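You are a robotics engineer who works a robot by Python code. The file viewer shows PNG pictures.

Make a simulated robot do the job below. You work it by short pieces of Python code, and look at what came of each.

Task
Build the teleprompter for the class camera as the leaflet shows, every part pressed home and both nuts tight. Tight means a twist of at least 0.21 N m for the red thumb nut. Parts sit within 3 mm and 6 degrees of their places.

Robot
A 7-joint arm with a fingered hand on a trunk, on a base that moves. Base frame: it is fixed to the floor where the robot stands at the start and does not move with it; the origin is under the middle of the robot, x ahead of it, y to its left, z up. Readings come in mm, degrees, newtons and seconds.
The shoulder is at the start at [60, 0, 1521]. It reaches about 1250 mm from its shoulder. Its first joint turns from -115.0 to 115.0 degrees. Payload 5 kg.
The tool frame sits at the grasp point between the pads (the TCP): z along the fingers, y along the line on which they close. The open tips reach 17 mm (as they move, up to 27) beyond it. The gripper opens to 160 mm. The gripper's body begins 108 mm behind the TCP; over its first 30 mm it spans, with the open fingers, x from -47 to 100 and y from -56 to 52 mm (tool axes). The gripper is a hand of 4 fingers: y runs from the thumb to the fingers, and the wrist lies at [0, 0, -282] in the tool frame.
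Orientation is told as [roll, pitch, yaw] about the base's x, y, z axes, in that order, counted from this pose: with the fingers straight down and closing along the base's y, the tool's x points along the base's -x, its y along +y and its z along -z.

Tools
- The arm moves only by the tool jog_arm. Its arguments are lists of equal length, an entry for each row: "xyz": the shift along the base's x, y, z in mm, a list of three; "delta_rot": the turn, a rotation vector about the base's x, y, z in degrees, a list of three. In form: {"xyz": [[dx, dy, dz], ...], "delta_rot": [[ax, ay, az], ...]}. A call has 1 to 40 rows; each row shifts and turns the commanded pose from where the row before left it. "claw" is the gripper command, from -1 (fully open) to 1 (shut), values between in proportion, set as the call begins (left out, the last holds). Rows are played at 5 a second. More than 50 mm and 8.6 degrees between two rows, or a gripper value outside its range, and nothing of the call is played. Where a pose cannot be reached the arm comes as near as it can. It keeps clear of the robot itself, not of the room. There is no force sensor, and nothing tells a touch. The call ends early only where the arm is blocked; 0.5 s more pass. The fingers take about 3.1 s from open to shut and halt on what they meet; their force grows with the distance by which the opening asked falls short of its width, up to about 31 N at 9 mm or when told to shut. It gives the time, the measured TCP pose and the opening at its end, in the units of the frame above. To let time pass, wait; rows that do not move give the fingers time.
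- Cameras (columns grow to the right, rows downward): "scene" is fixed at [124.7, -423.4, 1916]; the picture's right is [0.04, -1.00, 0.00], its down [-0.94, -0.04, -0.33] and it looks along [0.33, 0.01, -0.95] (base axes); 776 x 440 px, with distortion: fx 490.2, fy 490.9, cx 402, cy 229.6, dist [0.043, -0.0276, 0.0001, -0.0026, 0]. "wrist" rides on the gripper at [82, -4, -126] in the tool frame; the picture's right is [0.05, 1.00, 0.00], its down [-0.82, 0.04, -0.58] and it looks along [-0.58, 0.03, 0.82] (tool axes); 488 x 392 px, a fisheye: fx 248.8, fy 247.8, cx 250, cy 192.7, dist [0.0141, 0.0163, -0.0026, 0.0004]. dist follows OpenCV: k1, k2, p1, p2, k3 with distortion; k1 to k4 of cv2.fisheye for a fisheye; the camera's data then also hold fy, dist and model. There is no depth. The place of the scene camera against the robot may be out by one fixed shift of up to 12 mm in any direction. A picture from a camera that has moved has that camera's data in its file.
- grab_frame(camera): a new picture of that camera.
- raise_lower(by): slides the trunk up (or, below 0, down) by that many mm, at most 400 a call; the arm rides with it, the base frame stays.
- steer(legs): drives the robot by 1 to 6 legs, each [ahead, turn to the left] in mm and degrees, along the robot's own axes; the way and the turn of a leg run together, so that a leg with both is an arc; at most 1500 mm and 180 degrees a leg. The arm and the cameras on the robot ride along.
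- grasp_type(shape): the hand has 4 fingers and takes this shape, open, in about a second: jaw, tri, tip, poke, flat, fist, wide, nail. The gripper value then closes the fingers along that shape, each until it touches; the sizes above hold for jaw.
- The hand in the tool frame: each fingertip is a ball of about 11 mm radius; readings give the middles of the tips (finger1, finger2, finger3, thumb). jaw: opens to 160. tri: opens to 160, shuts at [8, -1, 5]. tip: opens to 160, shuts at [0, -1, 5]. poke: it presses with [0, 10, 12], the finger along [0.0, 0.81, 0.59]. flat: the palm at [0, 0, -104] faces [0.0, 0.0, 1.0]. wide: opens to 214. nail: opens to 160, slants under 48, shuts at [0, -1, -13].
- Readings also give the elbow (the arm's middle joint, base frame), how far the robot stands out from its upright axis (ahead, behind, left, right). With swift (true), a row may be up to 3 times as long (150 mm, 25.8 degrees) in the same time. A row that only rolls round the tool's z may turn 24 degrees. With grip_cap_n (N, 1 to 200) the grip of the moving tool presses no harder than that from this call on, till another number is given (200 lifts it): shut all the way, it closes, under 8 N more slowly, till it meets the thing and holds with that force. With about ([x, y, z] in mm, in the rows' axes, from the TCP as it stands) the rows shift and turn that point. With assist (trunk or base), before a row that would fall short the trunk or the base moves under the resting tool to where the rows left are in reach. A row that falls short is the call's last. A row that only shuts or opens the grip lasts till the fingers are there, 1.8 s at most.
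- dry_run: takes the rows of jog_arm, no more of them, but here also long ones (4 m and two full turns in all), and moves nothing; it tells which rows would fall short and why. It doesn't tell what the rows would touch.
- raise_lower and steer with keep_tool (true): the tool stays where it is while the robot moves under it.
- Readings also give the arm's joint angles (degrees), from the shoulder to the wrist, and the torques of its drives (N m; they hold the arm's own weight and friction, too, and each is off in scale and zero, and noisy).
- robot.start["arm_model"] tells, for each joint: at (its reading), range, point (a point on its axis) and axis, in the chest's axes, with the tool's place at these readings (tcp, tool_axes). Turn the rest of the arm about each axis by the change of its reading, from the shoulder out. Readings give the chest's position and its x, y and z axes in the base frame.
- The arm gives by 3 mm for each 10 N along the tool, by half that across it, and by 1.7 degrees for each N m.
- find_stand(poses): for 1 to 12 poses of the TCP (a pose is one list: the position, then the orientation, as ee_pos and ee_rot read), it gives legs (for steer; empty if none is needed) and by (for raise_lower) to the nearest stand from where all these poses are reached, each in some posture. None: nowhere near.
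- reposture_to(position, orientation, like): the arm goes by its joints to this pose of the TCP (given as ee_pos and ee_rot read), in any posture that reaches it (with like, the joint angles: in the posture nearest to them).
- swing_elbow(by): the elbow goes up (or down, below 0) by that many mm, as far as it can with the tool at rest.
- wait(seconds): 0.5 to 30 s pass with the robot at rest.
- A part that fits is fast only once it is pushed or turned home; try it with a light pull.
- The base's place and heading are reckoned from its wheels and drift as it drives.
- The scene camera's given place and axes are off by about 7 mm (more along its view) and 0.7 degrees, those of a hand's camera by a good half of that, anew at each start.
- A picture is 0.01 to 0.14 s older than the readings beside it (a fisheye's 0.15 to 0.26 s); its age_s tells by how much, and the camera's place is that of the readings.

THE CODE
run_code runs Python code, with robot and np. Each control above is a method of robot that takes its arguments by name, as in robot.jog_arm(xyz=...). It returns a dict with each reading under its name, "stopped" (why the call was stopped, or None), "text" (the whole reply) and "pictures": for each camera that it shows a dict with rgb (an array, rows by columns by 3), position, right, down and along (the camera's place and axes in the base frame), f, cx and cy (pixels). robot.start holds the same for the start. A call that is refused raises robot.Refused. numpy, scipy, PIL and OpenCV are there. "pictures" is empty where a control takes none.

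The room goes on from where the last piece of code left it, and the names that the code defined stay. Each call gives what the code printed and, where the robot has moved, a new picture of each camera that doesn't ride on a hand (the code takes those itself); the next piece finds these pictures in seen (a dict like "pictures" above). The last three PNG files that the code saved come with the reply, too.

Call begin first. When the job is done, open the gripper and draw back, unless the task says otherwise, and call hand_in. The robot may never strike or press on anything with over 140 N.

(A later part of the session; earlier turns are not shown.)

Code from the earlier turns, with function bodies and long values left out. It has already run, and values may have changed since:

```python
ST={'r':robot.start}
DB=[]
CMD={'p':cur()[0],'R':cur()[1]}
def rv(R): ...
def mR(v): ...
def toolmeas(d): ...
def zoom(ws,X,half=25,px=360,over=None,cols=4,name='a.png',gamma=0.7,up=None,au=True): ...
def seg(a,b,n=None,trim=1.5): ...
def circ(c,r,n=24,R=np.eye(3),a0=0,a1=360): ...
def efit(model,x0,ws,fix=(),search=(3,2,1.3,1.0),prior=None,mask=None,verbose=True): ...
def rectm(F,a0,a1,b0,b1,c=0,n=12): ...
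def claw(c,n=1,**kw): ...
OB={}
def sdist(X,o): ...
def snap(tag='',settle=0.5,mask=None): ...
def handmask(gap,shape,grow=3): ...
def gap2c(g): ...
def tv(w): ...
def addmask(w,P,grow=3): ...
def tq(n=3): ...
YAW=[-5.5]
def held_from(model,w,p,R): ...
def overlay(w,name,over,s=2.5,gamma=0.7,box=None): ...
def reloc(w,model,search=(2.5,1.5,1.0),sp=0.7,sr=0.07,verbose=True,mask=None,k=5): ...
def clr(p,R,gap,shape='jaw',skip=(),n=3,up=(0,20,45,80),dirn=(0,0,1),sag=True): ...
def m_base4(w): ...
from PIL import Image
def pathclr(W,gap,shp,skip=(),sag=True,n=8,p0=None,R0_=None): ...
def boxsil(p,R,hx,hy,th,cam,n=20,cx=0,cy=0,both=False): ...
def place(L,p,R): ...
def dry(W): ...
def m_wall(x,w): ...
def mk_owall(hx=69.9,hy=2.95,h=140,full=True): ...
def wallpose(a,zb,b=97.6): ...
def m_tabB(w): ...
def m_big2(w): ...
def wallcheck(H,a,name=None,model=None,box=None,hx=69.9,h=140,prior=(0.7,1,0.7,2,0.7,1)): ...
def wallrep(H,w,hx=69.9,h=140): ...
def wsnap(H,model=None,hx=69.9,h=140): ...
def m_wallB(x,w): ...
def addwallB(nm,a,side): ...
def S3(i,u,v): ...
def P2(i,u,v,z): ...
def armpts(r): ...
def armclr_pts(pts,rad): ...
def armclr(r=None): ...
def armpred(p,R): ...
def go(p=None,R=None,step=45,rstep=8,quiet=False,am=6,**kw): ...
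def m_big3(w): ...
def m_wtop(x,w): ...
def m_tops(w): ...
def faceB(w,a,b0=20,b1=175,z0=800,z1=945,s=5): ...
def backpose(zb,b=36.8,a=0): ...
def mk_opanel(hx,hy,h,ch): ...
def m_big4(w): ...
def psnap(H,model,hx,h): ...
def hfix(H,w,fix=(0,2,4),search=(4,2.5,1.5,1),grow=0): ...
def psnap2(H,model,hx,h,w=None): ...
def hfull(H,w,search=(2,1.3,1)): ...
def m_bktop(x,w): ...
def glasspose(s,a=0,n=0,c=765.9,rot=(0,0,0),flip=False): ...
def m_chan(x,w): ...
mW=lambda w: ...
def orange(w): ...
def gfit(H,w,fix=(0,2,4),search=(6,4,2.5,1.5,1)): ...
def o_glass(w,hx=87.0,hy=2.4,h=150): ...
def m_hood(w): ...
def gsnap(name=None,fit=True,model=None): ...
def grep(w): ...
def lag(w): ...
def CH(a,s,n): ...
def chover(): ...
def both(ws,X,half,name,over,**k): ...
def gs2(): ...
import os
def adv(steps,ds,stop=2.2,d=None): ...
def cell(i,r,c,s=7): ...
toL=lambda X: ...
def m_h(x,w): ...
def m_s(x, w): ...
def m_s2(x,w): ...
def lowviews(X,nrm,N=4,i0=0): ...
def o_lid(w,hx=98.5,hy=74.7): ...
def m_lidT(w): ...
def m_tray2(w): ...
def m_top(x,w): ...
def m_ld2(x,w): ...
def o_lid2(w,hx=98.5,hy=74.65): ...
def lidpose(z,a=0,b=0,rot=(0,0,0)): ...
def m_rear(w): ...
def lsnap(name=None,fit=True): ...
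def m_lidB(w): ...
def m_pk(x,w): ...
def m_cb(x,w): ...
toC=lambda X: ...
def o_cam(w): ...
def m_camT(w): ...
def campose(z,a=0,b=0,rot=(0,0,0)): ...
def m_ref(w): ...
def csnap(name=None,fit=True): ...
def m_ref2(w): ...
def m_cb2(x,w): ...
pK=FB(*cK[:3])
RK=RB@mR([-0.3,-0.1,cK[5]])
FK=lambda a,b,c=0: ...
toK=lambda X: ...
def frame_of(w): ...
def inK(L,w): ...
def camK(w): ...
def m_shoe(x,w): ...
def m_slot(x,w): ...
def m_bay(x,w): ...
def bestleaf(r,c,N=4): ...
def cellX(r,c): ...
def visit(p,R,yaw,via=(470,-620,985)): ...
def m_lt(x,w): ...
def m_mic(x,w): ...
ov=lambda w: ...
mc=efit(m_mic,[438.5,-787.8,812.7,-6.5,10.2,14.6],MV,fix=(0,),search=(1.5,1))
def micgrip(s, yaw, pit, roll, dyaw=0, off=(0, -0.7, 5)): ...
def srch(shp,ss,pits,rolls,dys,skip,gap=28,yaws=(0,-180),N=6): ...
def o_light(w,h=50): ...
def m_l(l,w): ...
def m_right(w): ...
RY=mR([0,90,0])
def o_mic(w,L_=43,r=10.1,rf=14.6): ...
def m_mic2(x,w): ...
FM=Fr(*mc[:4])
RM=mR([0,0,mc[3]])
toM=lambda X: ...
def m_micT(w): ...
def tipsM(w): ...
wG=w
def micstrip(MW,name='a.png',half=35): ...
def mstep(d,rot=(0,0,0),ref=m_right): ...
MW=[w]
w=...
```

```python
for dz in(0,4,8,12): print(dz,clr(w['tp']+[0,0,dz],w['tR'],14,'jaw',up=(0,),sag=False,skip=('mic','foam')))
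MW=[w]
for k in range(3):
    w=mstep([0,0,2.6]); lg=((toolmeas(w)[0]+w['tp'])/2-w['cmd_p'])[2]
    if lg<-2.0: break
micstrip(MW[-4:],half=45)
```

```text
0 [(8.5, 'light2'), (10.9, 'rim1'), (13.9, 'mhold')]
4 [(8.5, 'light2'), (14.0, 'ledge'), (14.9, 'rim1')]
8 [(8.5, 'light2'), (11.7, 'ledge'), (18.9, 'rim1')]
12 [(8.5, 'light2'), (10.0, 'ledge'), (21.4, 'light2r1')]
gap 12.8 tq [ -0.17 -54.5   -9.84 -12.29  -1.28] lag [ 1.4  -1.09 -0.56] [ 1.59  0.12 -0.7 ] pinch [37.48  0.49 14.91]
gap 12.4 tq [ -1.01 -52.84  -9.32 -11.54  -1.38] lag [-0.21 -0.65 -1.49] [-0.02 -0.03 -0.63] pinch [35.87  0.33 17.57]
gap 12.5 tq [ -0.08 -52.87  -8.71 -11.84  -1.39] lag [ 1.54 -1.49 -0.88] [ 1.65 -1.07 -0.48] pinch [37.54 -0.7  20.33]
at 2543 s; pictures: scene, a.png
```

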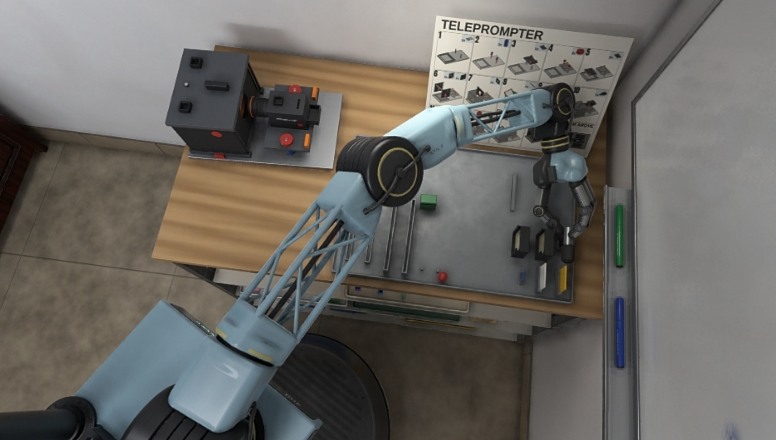

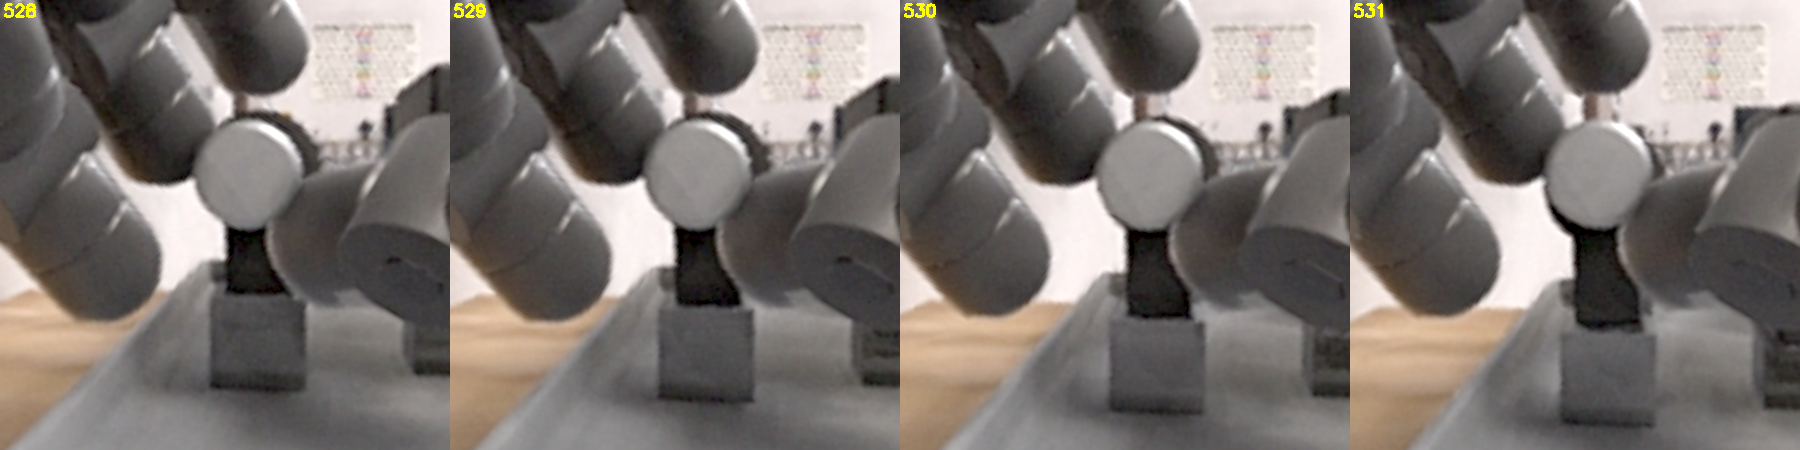

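```python
MW=[w]
for k in range(2): w=mstep([0,0,3.5])
micstrip(MW,half=45)
for d in([0,0,10],[10,0,20],[20,5,25],[20,20,45],[10,50,60],[0,100,80]): print(d,clr(w['tp']+RM@d,w['tR'],14,'jaw',up=(0,),sag=False,skip=('mic','foam')))
```

```text
gap 12.5 tq [ -0.24 -53.2   -8.68 -10.93  -1.64] lag [ 0.96 -0.28 -0.04] [ 0.97 -0.05 -0.27] pinch [36.86  0.32 24.04]
gap 12.5 tq [  0.15 -53.57  -9.77 -11.75  -1.62] lag [ 1.78 -0.2   0.58] [ 1.77 -0.03  0.58] pinch [37.64  0.33 28.43]
[0, 0, 10] [(4.5, 'ledge'), (8.7, 'light2'), (21.7, 'light2r1')]
[10, 0, 20] [(-3.1, 'ledge'), (16.4, 'light2'), (29.1, 'leaflet')]
[20, 5, 25] [(0.2, 'ledge'), (22.5, 'light2'), (22.9, 'leaflet')]
[20, 20, 45] [(15.2, 'ledge'), (28.7, 'light2'), (32.6, 'leaflet')]
[10, 50, 60] [(35.8, 'light2'), (38.4, 'light2r1'), (40.5, 'light1')]
[0, 100, 80] [(51.0, 'light1'), (54.8, 'light1r1'), (57.5, 'light2')]
at 2548 s; pictures: scene, a.png
```

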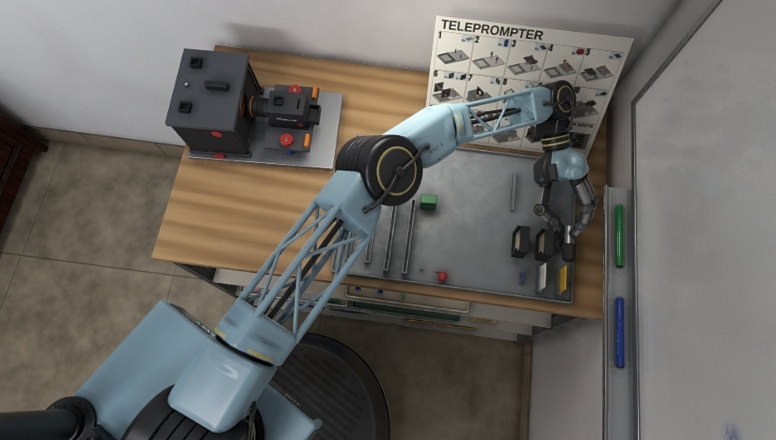

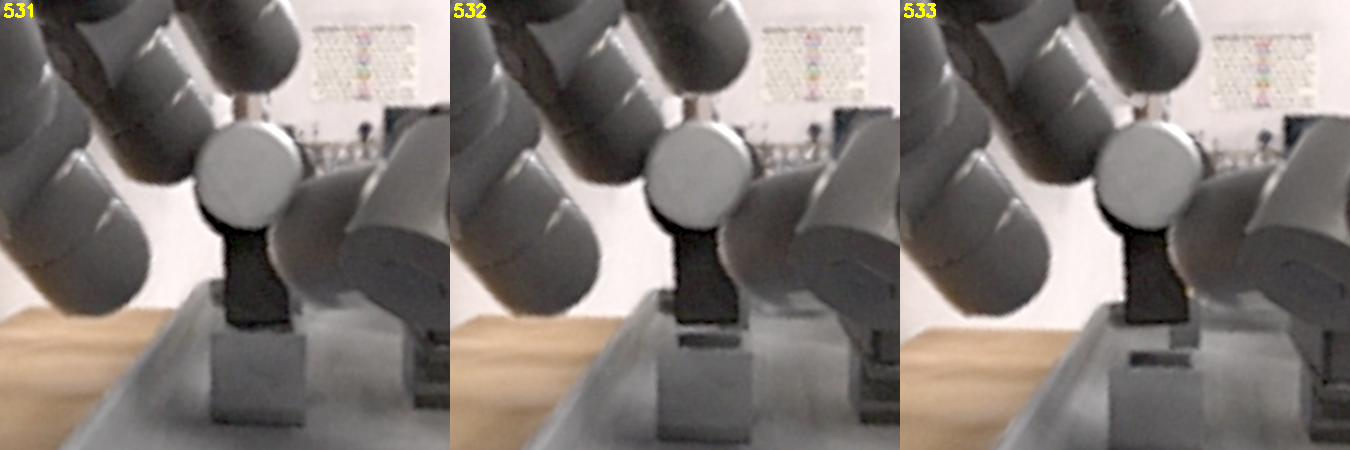

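```python
p0=w['tp'].copy(); Rn=w['tR']
path=[[8,9,4],[12,15,16],[14,20,30],[14,24,46],[8,55,62],[0,110,90]]
print(pathclr([(p0+RM@d,Rn) for d in path],14,'jaw',skip=('mic','foam'),sag=False,p0=p0,R0_=Rn))
mp=np.array([[s,14.6*np.cos(t),14.6*np.sin(t)] for s in(-40,-20,0) for t in np.linspace(0,6.28,12)]+[[s,y,-31] for s in(3,17) for y in(-7,7)])+[2,0.3,28.4]
for d0,d1 in zip([[0,0,0]]+path,path):
    print(min((round(float(sdist((mp+np.array(d0)*(1-t)+np.array(d1)*t)@RM.T+mc[:3],OB[k]).min()),1),k) for t in np.linspace(0,1,6) for k in('light1','light2','yellow','white','ledge','mhold')),end=' ')
```

```text
[(8.7, 'light2'), (9.4, 'light2'), (11.1, 'light2'), (15.8, 'ledge'), (23.1, 'ledge'), (39.9, 'light1')]
(11.2, 'light2') (7.6, 'light2') (7.0, 'light2') (5.9, 'light2') (7.8, 'light2') (22.5, 'light2')
at 2548 s; pictures: none, as the robot has not moved
```

```python
c0=CMD['p'].copy(); MW=[w]
for d in path: go(c0+RM@d,step=4 if d[2]<65 else 10,quiet=True)
w=snap(); MW.append(w); print(w['gap'],w['tips'].ravel(),w['tp']); 
micstrip(MW,half=45); overlay(w,'g.png',[],gamma=0.6)
```

```text
12.5 [ 30.6  14.5   5.9   0.2  18.4   7.3 -30.   15.7   5.6   0.  -19.9   3.7] [ 492.26 -681.53  937.07]
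at 2558 s; pictures: scene, a.png, g.png
```

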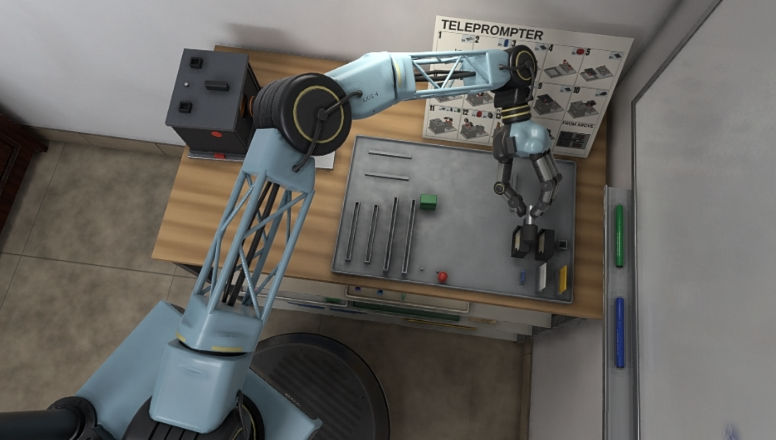

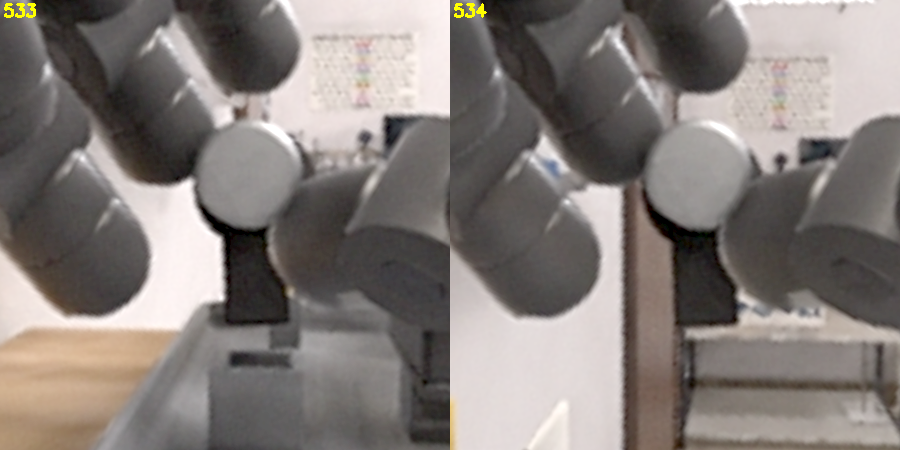

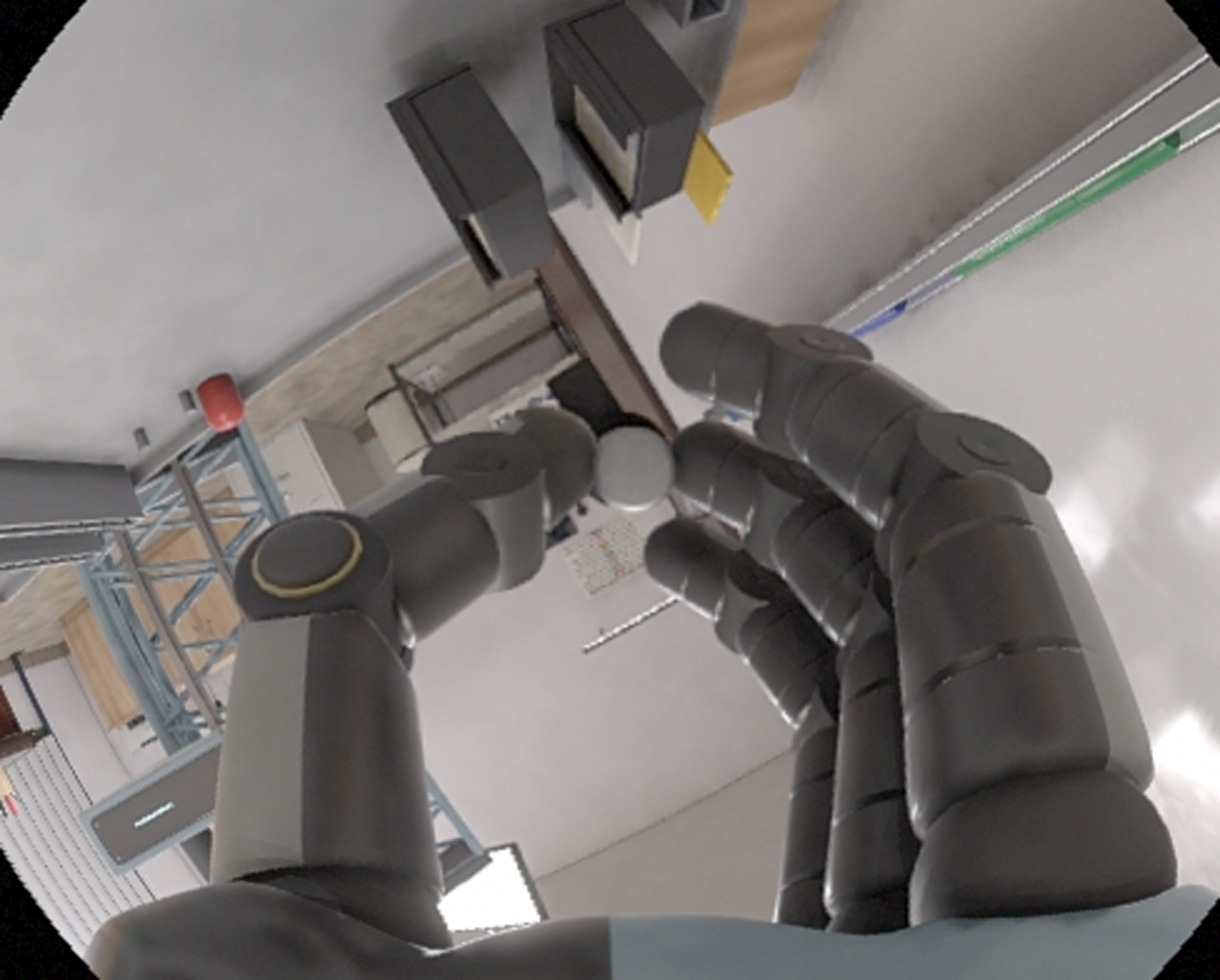

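```python
reloc(w,m_right)
def m_mh(x,w): return boxsil(FM(x[0],x[1],0)*[1,1,0]+[0,0,x[2]],RM,x[3],x[3],x[2]-785,w['position'],n=8,both=True)
both([DB[533],DB[534],DB[502],DB[501]],FM(10,0,-18),20,'z.png',[l[0] for l in m_mh([10.5,0,803,9.8],DB[533])],up=[0,0,1])
for f in('t1.png','t2.png'): os.remove(f)
```

```text
reloc [-0.32 -0.42  0.49 -0.    0.   -0.  ] mad 0.17 n 78 true-cmd [ 0.64 -1.37  0.64] [ 0.33 -0.07 -0.03]
at 2558 s; pictures: z.png
```

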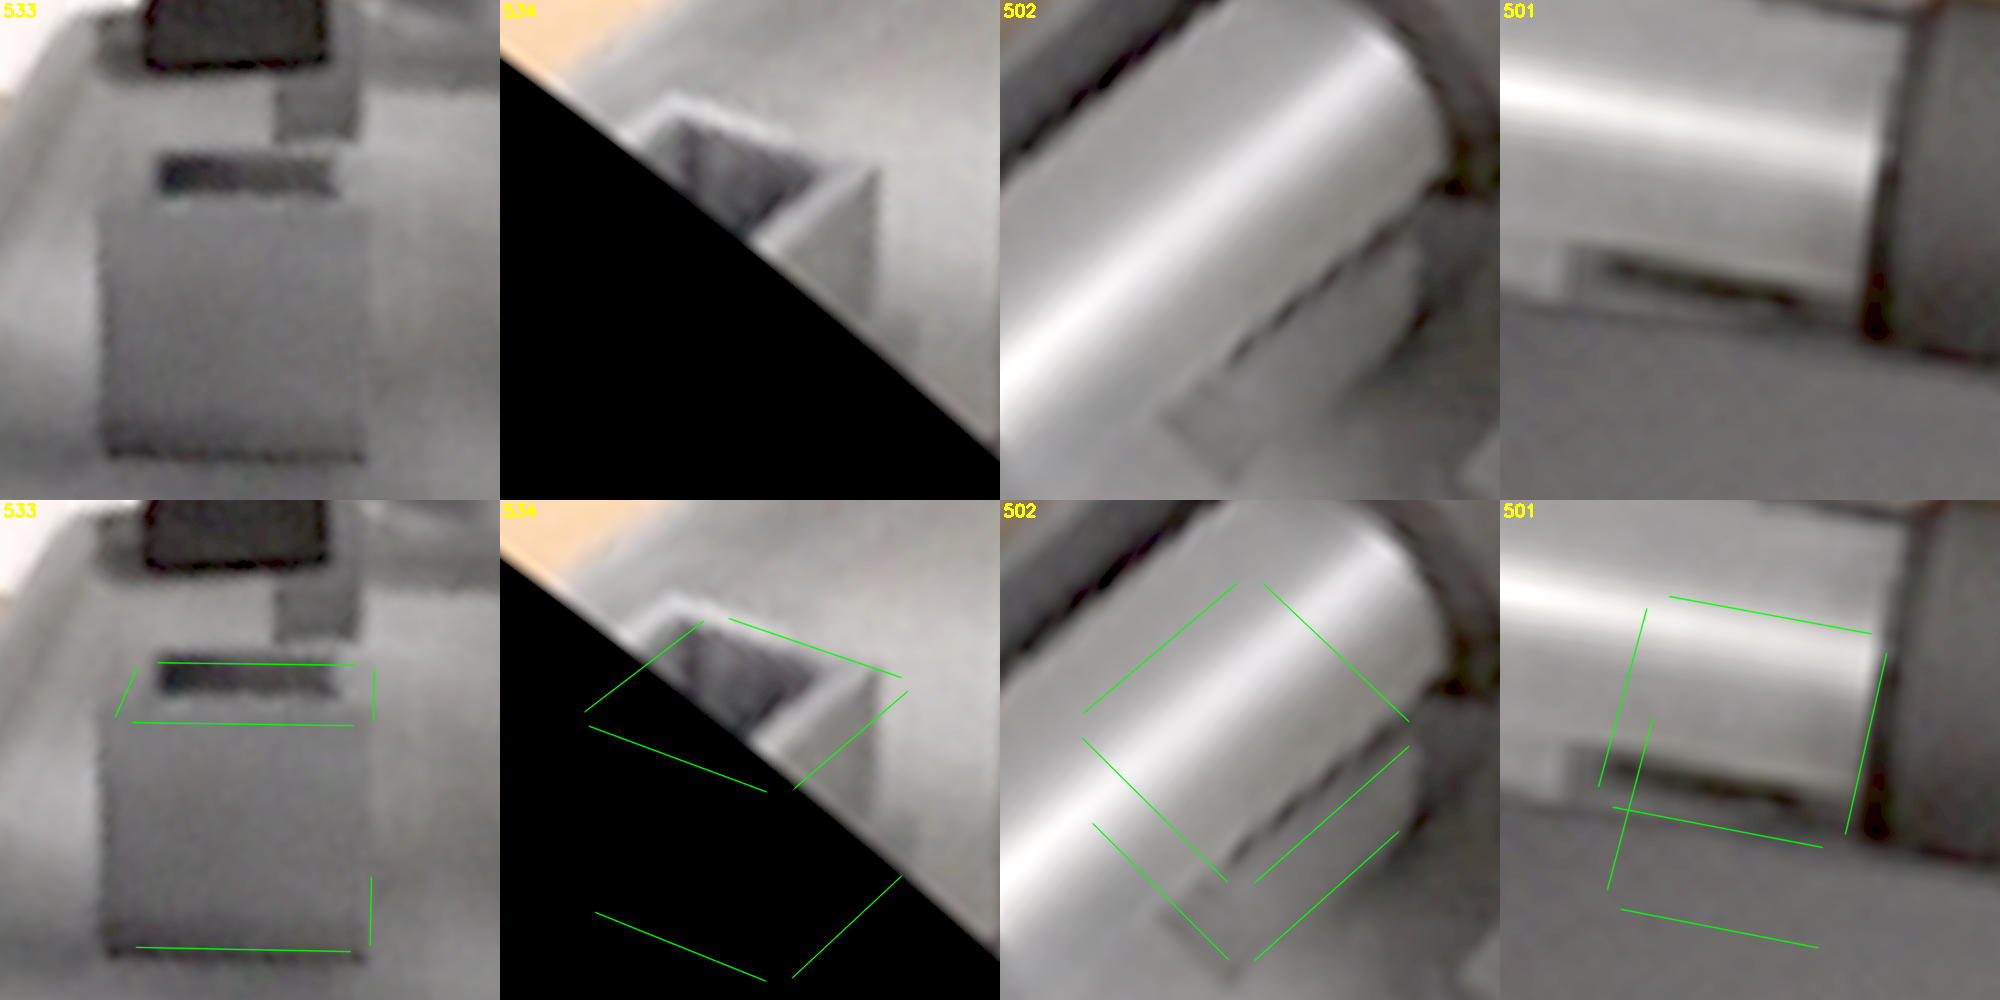

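```python
def m_mh(x,w):
    F=lambda a,b,z:FM(x[0]+a*x[3],x[1]+b*x[3],0)*[1,1,0]+[0,0,z]; i=w['id']; t=x[2]; f=785.0
    if i in(502,503): return [seg(F(1,0.45,f),F(1,1,f),5),seg(F(1,1,f),F(-0.2,1,f),5)]
    if i==501: return [seg(F(1,0.5,t),F(1,1,t),5)]
    if i==534: return [seg(F(-1,-1,t),F(-1,1,t),8),seg(F(-1,-1,t),F(-0.3,-1,t),4),seg(F(-1,1,t),F(-1,1,t-12),6)]
    return [seg(F(1,-1,f),F(1,1,f),8),seg(F(1,-1,f),F(1,-1,t-3),8),seg(F(1,1,f),F(1,1,t-3),8)]
mh=efit(m_mh,[12.4,-0.6,804.5,10.1],[DB[i] for i in(501,502,503,505,506,532,533,534)],search=(2,1.5,1))
SF=mh[0]
def o_mic2(w,L_=42.5,r=9.6,fh=6.9,fb=-31):
    out=[circ([L_,0,0],r,32,RY),circ([0,0,0],14.6,36,RY)]
    out+=[seg([SF+fh,-fh,fb],[SF+fh,fh,fb],10),seg([SF+fh,-fh,fb],[SF+fh,-fh,-13],10),seg([SF+fh,fh,fb],[SF+fh,fh,-13],10)]
    return out
HM=held_from(o_mic2,wG,mc[:3],RM); HM.R0=HM.R.copy(); PIN=(np.array([0,-1,5])-HM.p)@HM.R; print('pinch in mic',PIN)
ims=[]
for v in (DB[531],DB[533],DB[534]):
    zoom([v],v['tp']+v['tR']@[10,0,15],half=30,px=600,name='t1.png',up=[0,0,1],gamma=0.5,over=HM.over(v)); ims.append(np.array(Image.open('t1.png')))
os.remove('t1.png'); Image.fromarray(np.hstack(ims)).save('a.png')
```

```text
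[ 12.4   -0.58 802.76  10.29] mad 0.21 n 105 sd [0.16 0.09 0.23 0.09]
pinch in mic [34.55  0.03 -1.01]
at 2558 s; pictures: a.png
```

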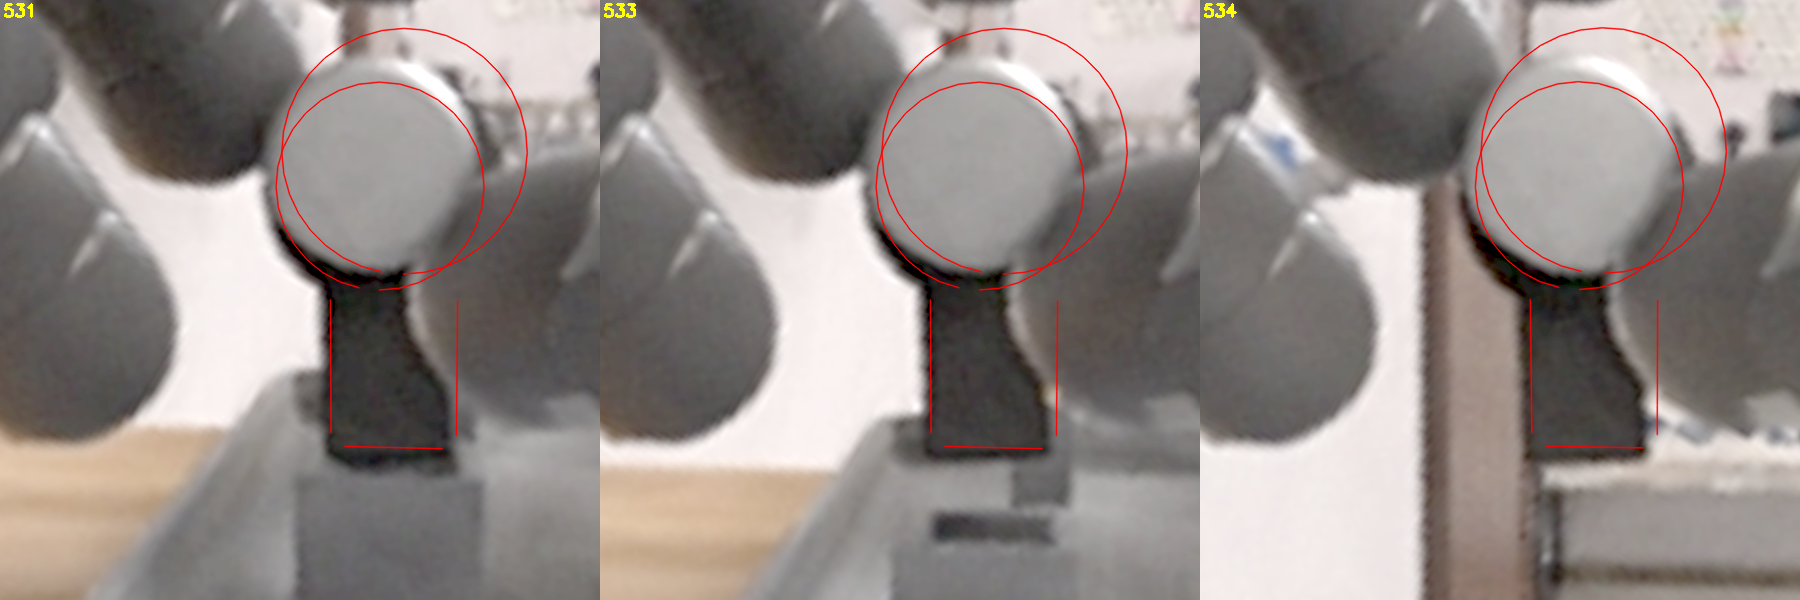

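```python
def o_mic2(w,L_=42.5,r=9.9,fh=6.75,fb=-31):
    out=[circ([L_,0,0],r,32,RY),circ([0,0,0],14.6,36,RY)]
    P,T=out[1]; c=w['position']; t=(L_-c[0])/(P[:,0]-c[0]); Q=c+(P-c)*t[:,None]; k=(np.hypot(Q[:,1],Q[:,2])>r+0.8)&((P[:,2]>-11)|(np.abs(P[:,1])>8))
    out[1]=(P[MK[0]],T[MK[0]]) if MK[0] is not None else (P,T); MK[1]=k
    out+=[seg([SF+fh,-fh,fb],[SF+fh,fh,fb],10),seg([SF+fh,-fh,fb],[SF+fh,-fh,-15],14),seg([SF+fh,fh,fb],[SF+fh,fh,-24],5)]
    return out
MK=[None,None]; HM.model=o_mic2
def mfit(w,search=(2.5,1.5,1),verbose=True,fix=(0,)):
    t=tv(w); t['mask']=handmask(w['gap'],w['shape'],-3)
    def pose(x): R=HM.R@mR(x[3:]); return HM.p+HM.R@(PIN+x[:3])-R@PIN,R
    MK[0]=None; HM.curves(HM.p,HM.R,t); MK[0]=MK[1].copy()
    x=efit(lambda x,w_:HM.curves(*pose(x),w_),np.zeros(6),[t],fix=fix,search=search,verbose=verbose); HM.p,HM.R=pose(x)
    if verbose: print('rot since grasp',rv(HM.R0.T@HM.R))
def mrot(y): R=HM.R@mR(y); HM.p=HM.p+HM.R@PIN-R@PIN; HM.R=R
def mshow(ws,name='a.png',extra=[],half=30):
    ims=[]
    for v in ws:
        zoom([v],v['tp']+v['tR']@[10,0,15],half=half,px=700,name='t1.png',up=[0,0,1],gamma=0.5,over=HM.over(v)+extra); a=np.array(Image.open('t1.png'))
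        zoom([v],v['tp']+v['tR']@[10,0,15],half=half,px=700,name='t1.png',up=[0,0,1],gamma=0.5); ims.append(np.hstack([np.array(Image.open('t1.png')),a]))
    os.remove('t1.png'); Image.fromarray(np.vstack(ims)).save(name)
mrot([0,-8,3]); HM.p=HM.p+HM.R@[0,-0.5,0.5]; mfit(DB[534]); mfit(DB[534]); mshow([DB[534]])
```

```text
[ 0.   -0.64  0.47  2.4  -0.08  0.28] mad 0.13 n 55 sd [0.13 0.11 0.25 0.36 0.33]
rot since grasp [ 2.38 -8.01  3.44]
[ 0.   -0.11  0.09  0.16 -0.22 -0.13] mad 0.13 n 58 sd [0.1  0.1  0.25 0.32 0.29]
rot since grasp [ 2.56 -8.23  3.32]
at 2558 s; pictures: a.png
```

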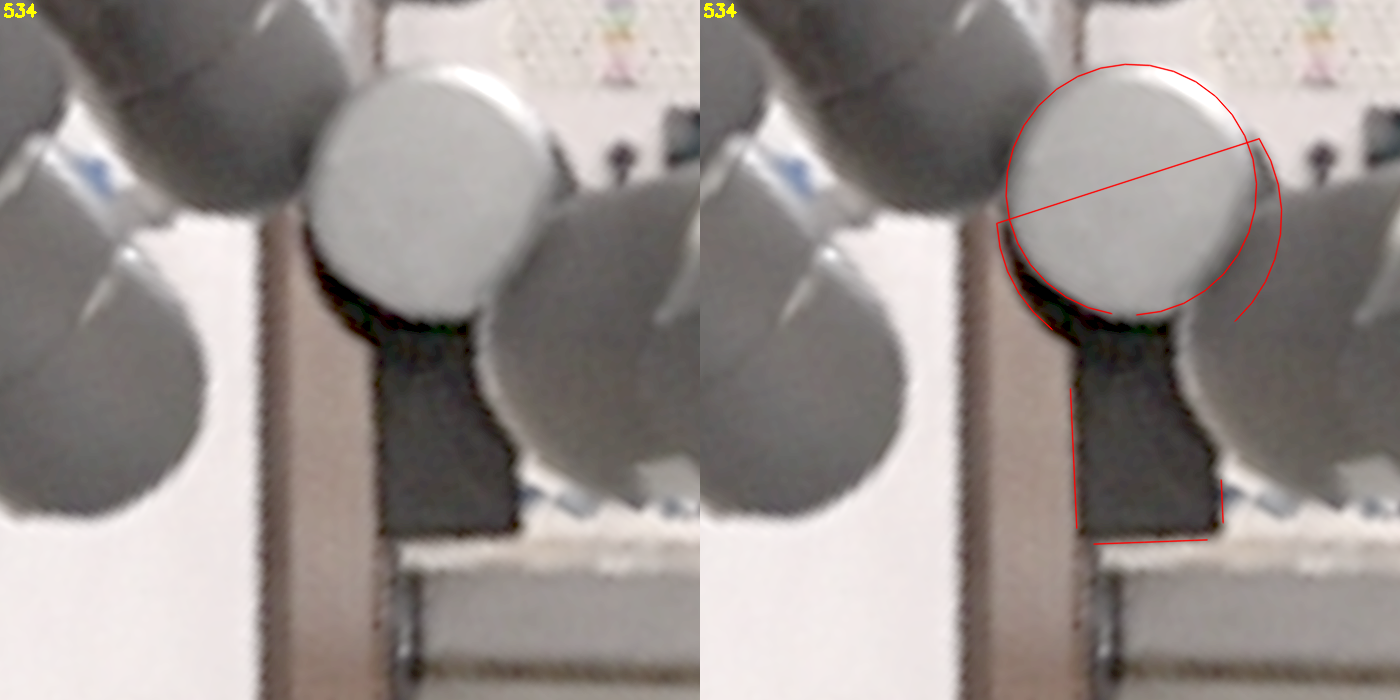

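```python
Rmk=RK@mR([0,0,-90])
def micpose(dz,a=0,b=0,rot=(0,0,0)):
    R=Rmk@mR(rot); return FK(a,18+b,dz)-R@[SF,0,-31],R
p1,R1=HM.toolpose(*micpose(30,b=-25)); p2,R2=HM.toolpose(*micpose(0))
W=[(np.array([500,-520,975]),CMD['R']),(np.array([520,-320,985]),CMD['R']),(np.array([600,-250,985]),R1),(p1+[0,-20,10],R1),(p1,R1),(p2,R2)]
print(pathclr(W,14,'jaw',sag=False)); print([armpred(*x) for x in W]); print(dry(W))
```

```text
[(67.7, 'light1'), (102.4, 'leaflet'), (78.1, 'leaflet'), (27.4, 'leaflet'), (28.2, 'leaflet'), (4.8, 'shoeB')]
[(118.9, 'shelf'), (105.0, 'shelf'), (148.5, 'shelf'), (69.7, 'backwall'), (71.9, 'backwall'), (73.0, 'backwall')]
every row is in reach
fingertips at the last pose, as now bent (base frame): [[722.0, -152.0, 921.0], [734.0, -136.0, 943.0], [752.0, -123.0, 963.0], [766.0, -141.0, 922.0]]
at 2558 s; pictures: scene
```

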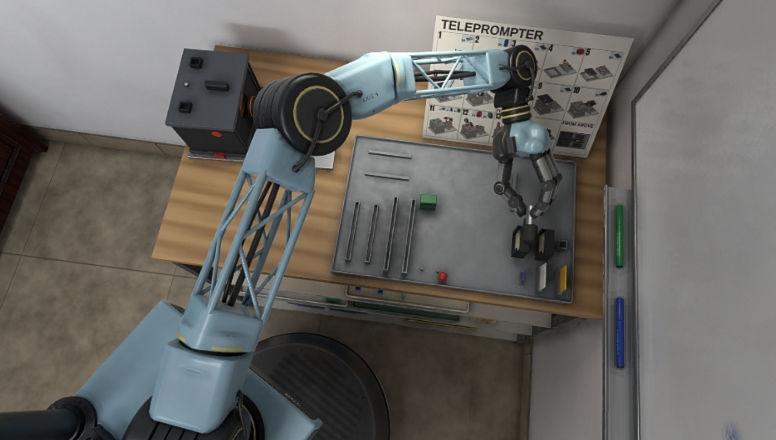

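```python
for p,R in W[:3]: go(p,R,step=20,rstep=5,quiet=True)
w=snap(); mfit(w); wa=w
p1,R1=HM.toolpose(*micpose(30,b=-25))
go(p1+[0,-10,10],R1,step=15,rstep=5,quiet=True); go(p1,R1,step=6,quiet=True); YAW[0]=-273
w=snap(); print(armclr(),ST['r']['joint angles'])
def m_camK(w): return place(o_cam({'position':toK(w['position'])}),pK,RK)
def m_shoeK(w): return place(boxsil(np.array([0,18,8.8]),np.eye(3),10,10,8.8,toK(w['position']),n=8,both=True),pK,RK)
def m_bayK(w): return place(rectm(lambda a,b,c=0:np.array([a,b,-34.3]),-22.1,22.1,-70.7,-42.4,n=12),pK,RK)
def m_refK(w): return m_base4(w)[4:7]+m_camK(w)+m_shoeK(w)+m_lidB(w)[:1]
overlay(w,'g.png',[l[0] for l in m_refK(w)+m_bayK(w)]+HM.over(w),gamma=0.6)
```

```text
[ 0.   -0.08 -0.75 -2.66 -0.68  1.83] mad 0.13 n 41 sd [0.11 0.12 0.51 0.79 0.55]
rot since grasp [-0.21 -9.03  4.94]
(85.2, 'backwall') [-22.9, 60.7, -16.2, 71.7, 58.7, 102.8, 160.2]
at 2572 s; pictures: scene, g.png
```

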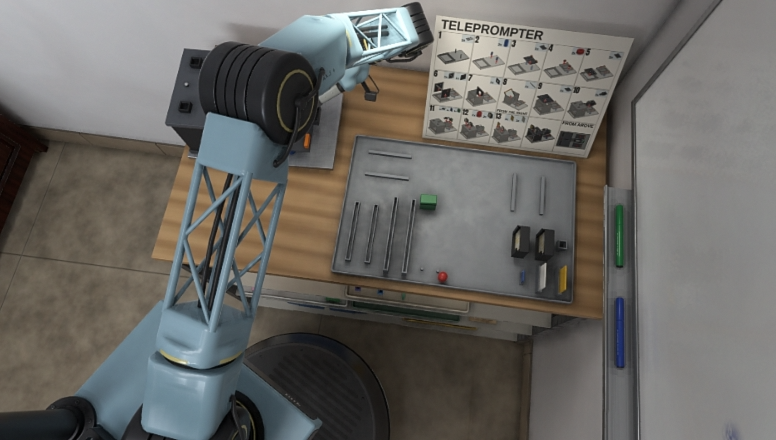

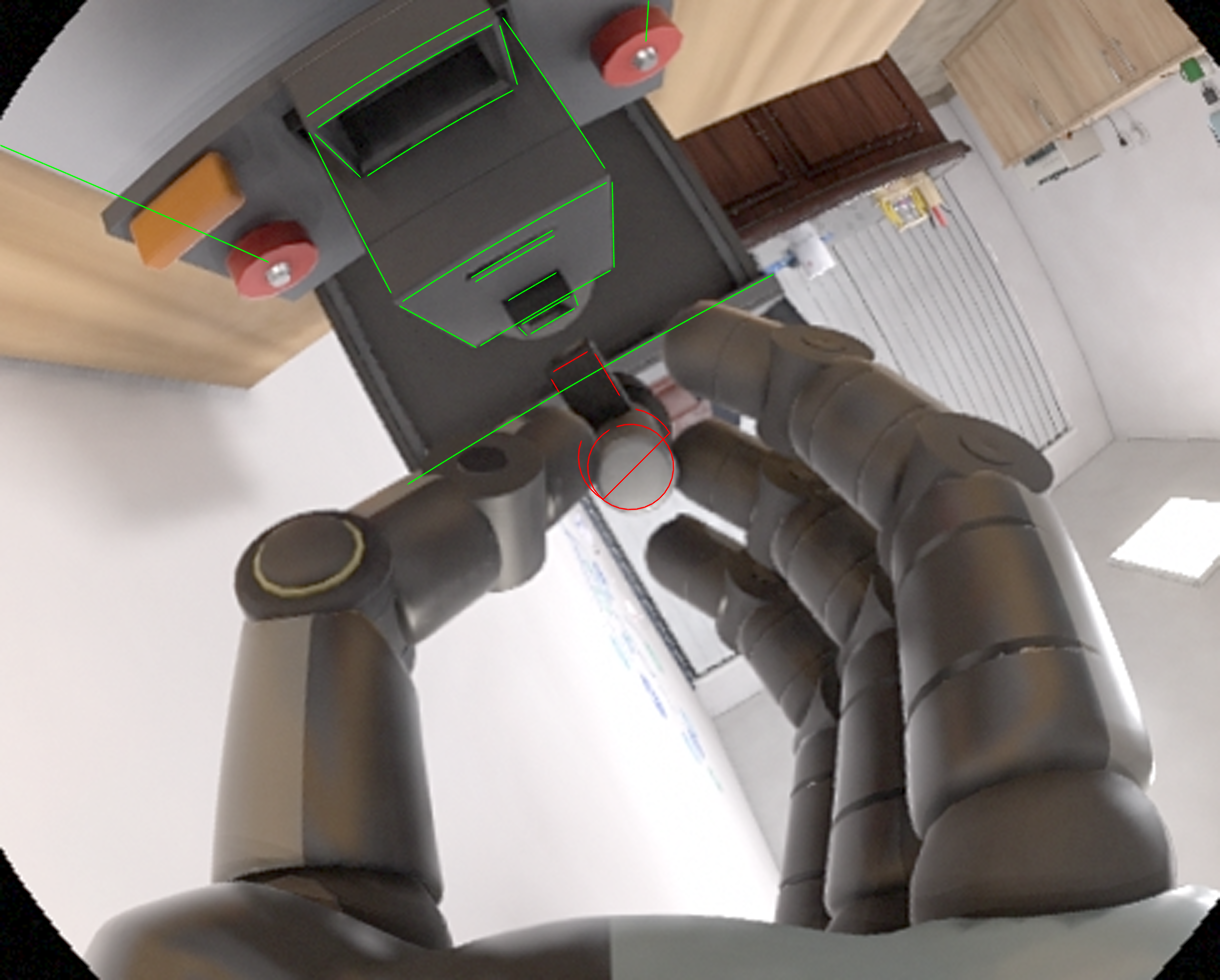

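```python
addmask(w,HM.pts(w),8); reloc(w,m_refK); w['mask']=handmask(w['gap'],w['shape'])
mshow([wa,w],half=32)
```

```text
reloc [-0.24  1.96  0.48 -0.    0.    0.  ] mad 0.16 n 154 true-cmd [0.71 0.55 0.2 ] [-0.27 -0.22 -0.04]
at 2572 s; pictures: a.png
```

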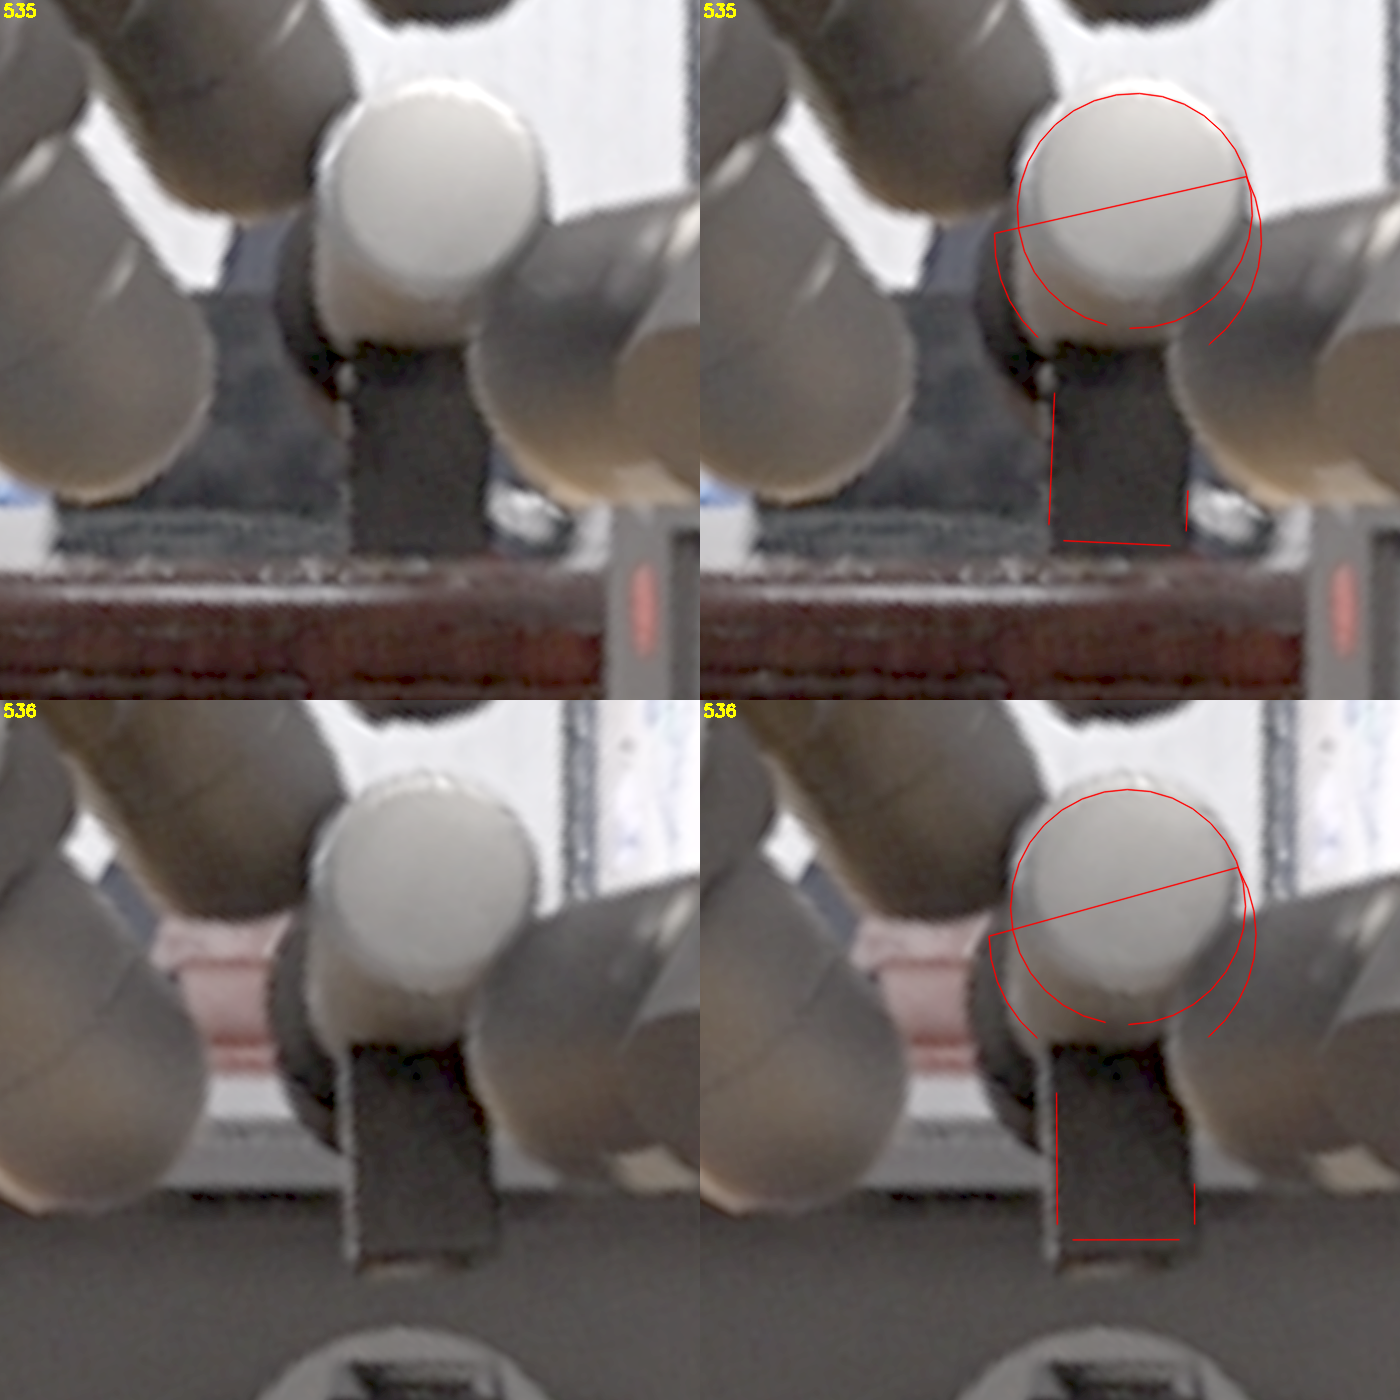

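```python
def o_mic2(w,L_=42.5,r=9.9,fh=6.75,fb=-31):
    out=[circ([L_-0.5,0,0],r,32,RY),circ([0,0,0],14.6,36,RY)]
    P,T=out[1]; c=w['position']; t=(L_-c[0])/(P[:,0]-c[0]); Q=c+(P-c)*t[:,None]; k=(np.hypot(Q[:,1],Q[:,2])>r+0.8)&((P[:,2]>-11)|(np.abs(P[:,1])>8))
    sl_=np.degrees(np.arctan2(-c[2],c[0]))
    if sl_>6: k&=(np.abs(P[:,1])>11)&(P[:,2]>-6)
    out[1]=(P[MK[0]],T[MK[0]]) if MK[0] is not None else (P,T); MK[1]=k
    out+=[seg([SF+fh,-fh,fb],[SF+fh,fh,fb],10),seg([SF+fh,-fh,fb],[SF+fh,-fh,-15],14),seg([SF+fh,fh,fb],[SF+fh,fh,-24],5)]
    return out
HM.model=o_mic2
T=w['tips']; AX=(T[1]-T[3])/np.linalg.norm(T[1]-T[3]); print(AX,HM.R0.T@AX)
HM.R=HM.R0.copy(); HM.p=np.array([0,-1,5])-HM.R@PIN
def mpiv(th): Q=mR(AX*th); c=HM.p+HM.R@PIN; HM.R=Q@HM.R; HM.p=c-HM.R@PIN
base_=(HM.p+HM.R@[0,-1.2,0.8],HM.R.copy()); ims=[]
for th in(20,24,28):
    HM.p,HM.R=base_[0].copy(),base_[1].copy(); mpiv(th*np.sign(-(HM.R0.T@AX)[1])); MK[0]=None
    zoom([w],w['tp']+w['tR']@[10,0,15],half=32,px=600,name='t1.png',up=[0,0,1],gamma=0.5,over=HM.over(w)); ims.append(np.array(Image.open('t1.png')))
os.remove('t1.png'); Image.fromarray(np.hstack(ims)).save('a.png')
```

```text
[-0.    1.    0.05] [-0.06 -0.85  0.52]
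at 2572 s; pictures: a.png
```

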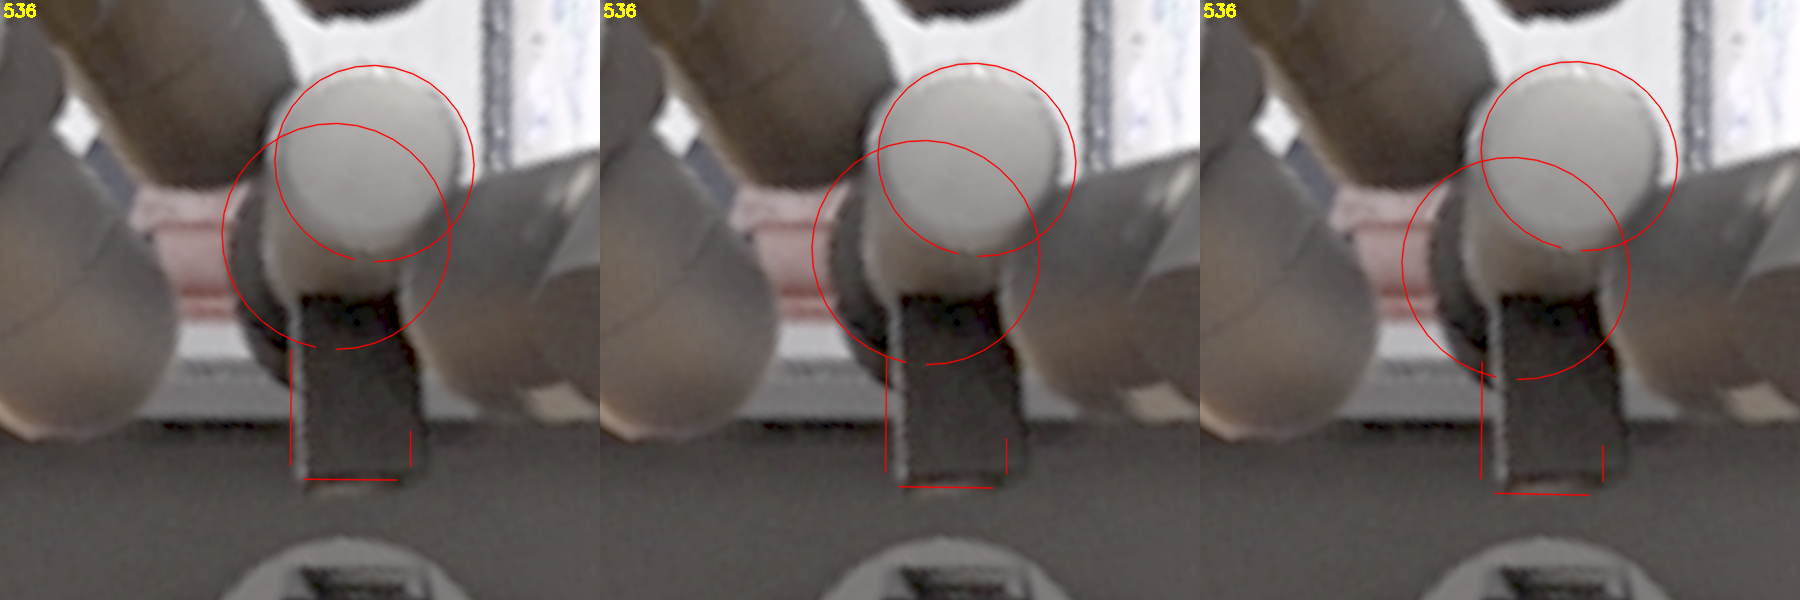

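```python
HM.p,HM.R=base_[0].copy(),base_[1].copy(); mpiv(20); mrot([2,0,-5]); HM.p=HM.p+HM.R@[0,-0.8,0]
mfit(w); mfit(w); mshow([w],half=32)
def mrep(w):
    p,R=HM.world(w); print('mic rot',rv(Rmk.T@R),'foot',toK(p+R@[SF,0,-31])-[0,18,0],'foam low',toK(p+R@[-36,0,-14.6]),'pinch',toK(p+R@PIN))
mrep(w)
```

```text
[ 0.    0.12  0.63  2.05 -4.03  2.84] mad 0.14 n 52 sd [0.08 0.08 0.25 0.42 0.25]
rot since grasp [  3.31 -20.84   8.82]
[ 0.   -0.   -0.01 -0.03  0.12 -0.03] mad 0.13 n 51 sd [0.07 0.08 0.25 0.38 0.24]
rot since grasp [  3.28 -20.72   8.78]
mic rot [  3.48 -12.1    3.51] foot [  0.87 -31.15  27.31] foam low [-2.85 37.49 33.09] pinch [  0.11 -28.55  61.26]
at 2572 s; pictures: a.png
```

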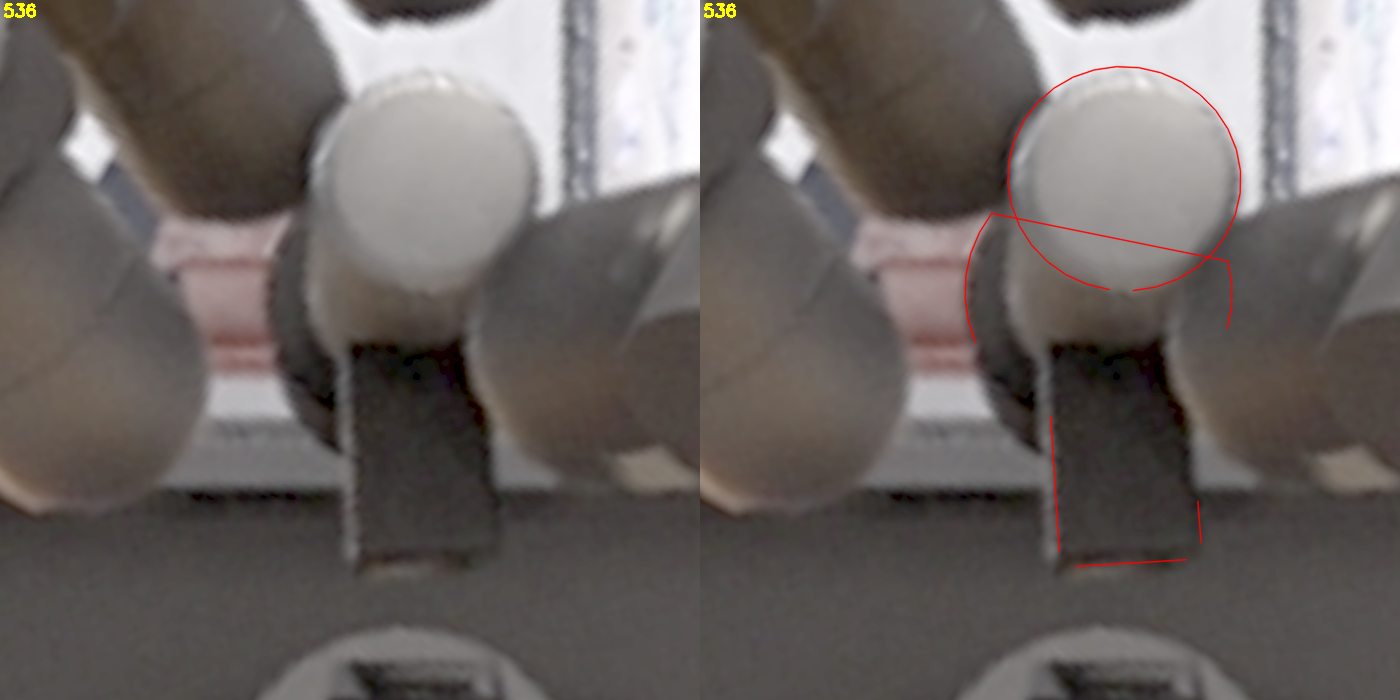

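```python
def msnap(show=True,piv=None,search=(2.5,1.5,1)):
    w=snap(); 
    if piv: mpiv(piv)
    mfit(w,search=search,verbose=False); addmask(w,HM.pts(w),8); reloc(w,m_refK,verbose=False); w['mask']=handmask(w['gap'],w['shape'])
    mrep(w); print('   tq',w['tq'][[1,3]],'lag',w['tp']-w['cmd_p'])
    if show: mshow([w],half=36,extra=[l[0] for l in m_shoeK(w)+m_camK(w)[:5]])
    return w
print(clr(w['tp']+[0,0,-33],w['tR'],14,'jaw',up=(0,),sag=False,n=4))
go(CMD['p']+[0,0,-24],step=4,quiet=True); w=msnap()
```

```text
[(3.7, 'camB'), (26.6, 'shoeB'), (31.0, 'leaflet'), (32.1, 'bayB')]
mic rot [  3.41 -15.32   3.64] foot [  1.03 -33.21   2.65] foam low [-2.72 35.67  5.57] pinch [  0.26 -28.68  37.41]
   tq [-49.62 -15.36] lag [0.83 0.38 0.75]
at 2574 s; pictures: scene, a.png
```

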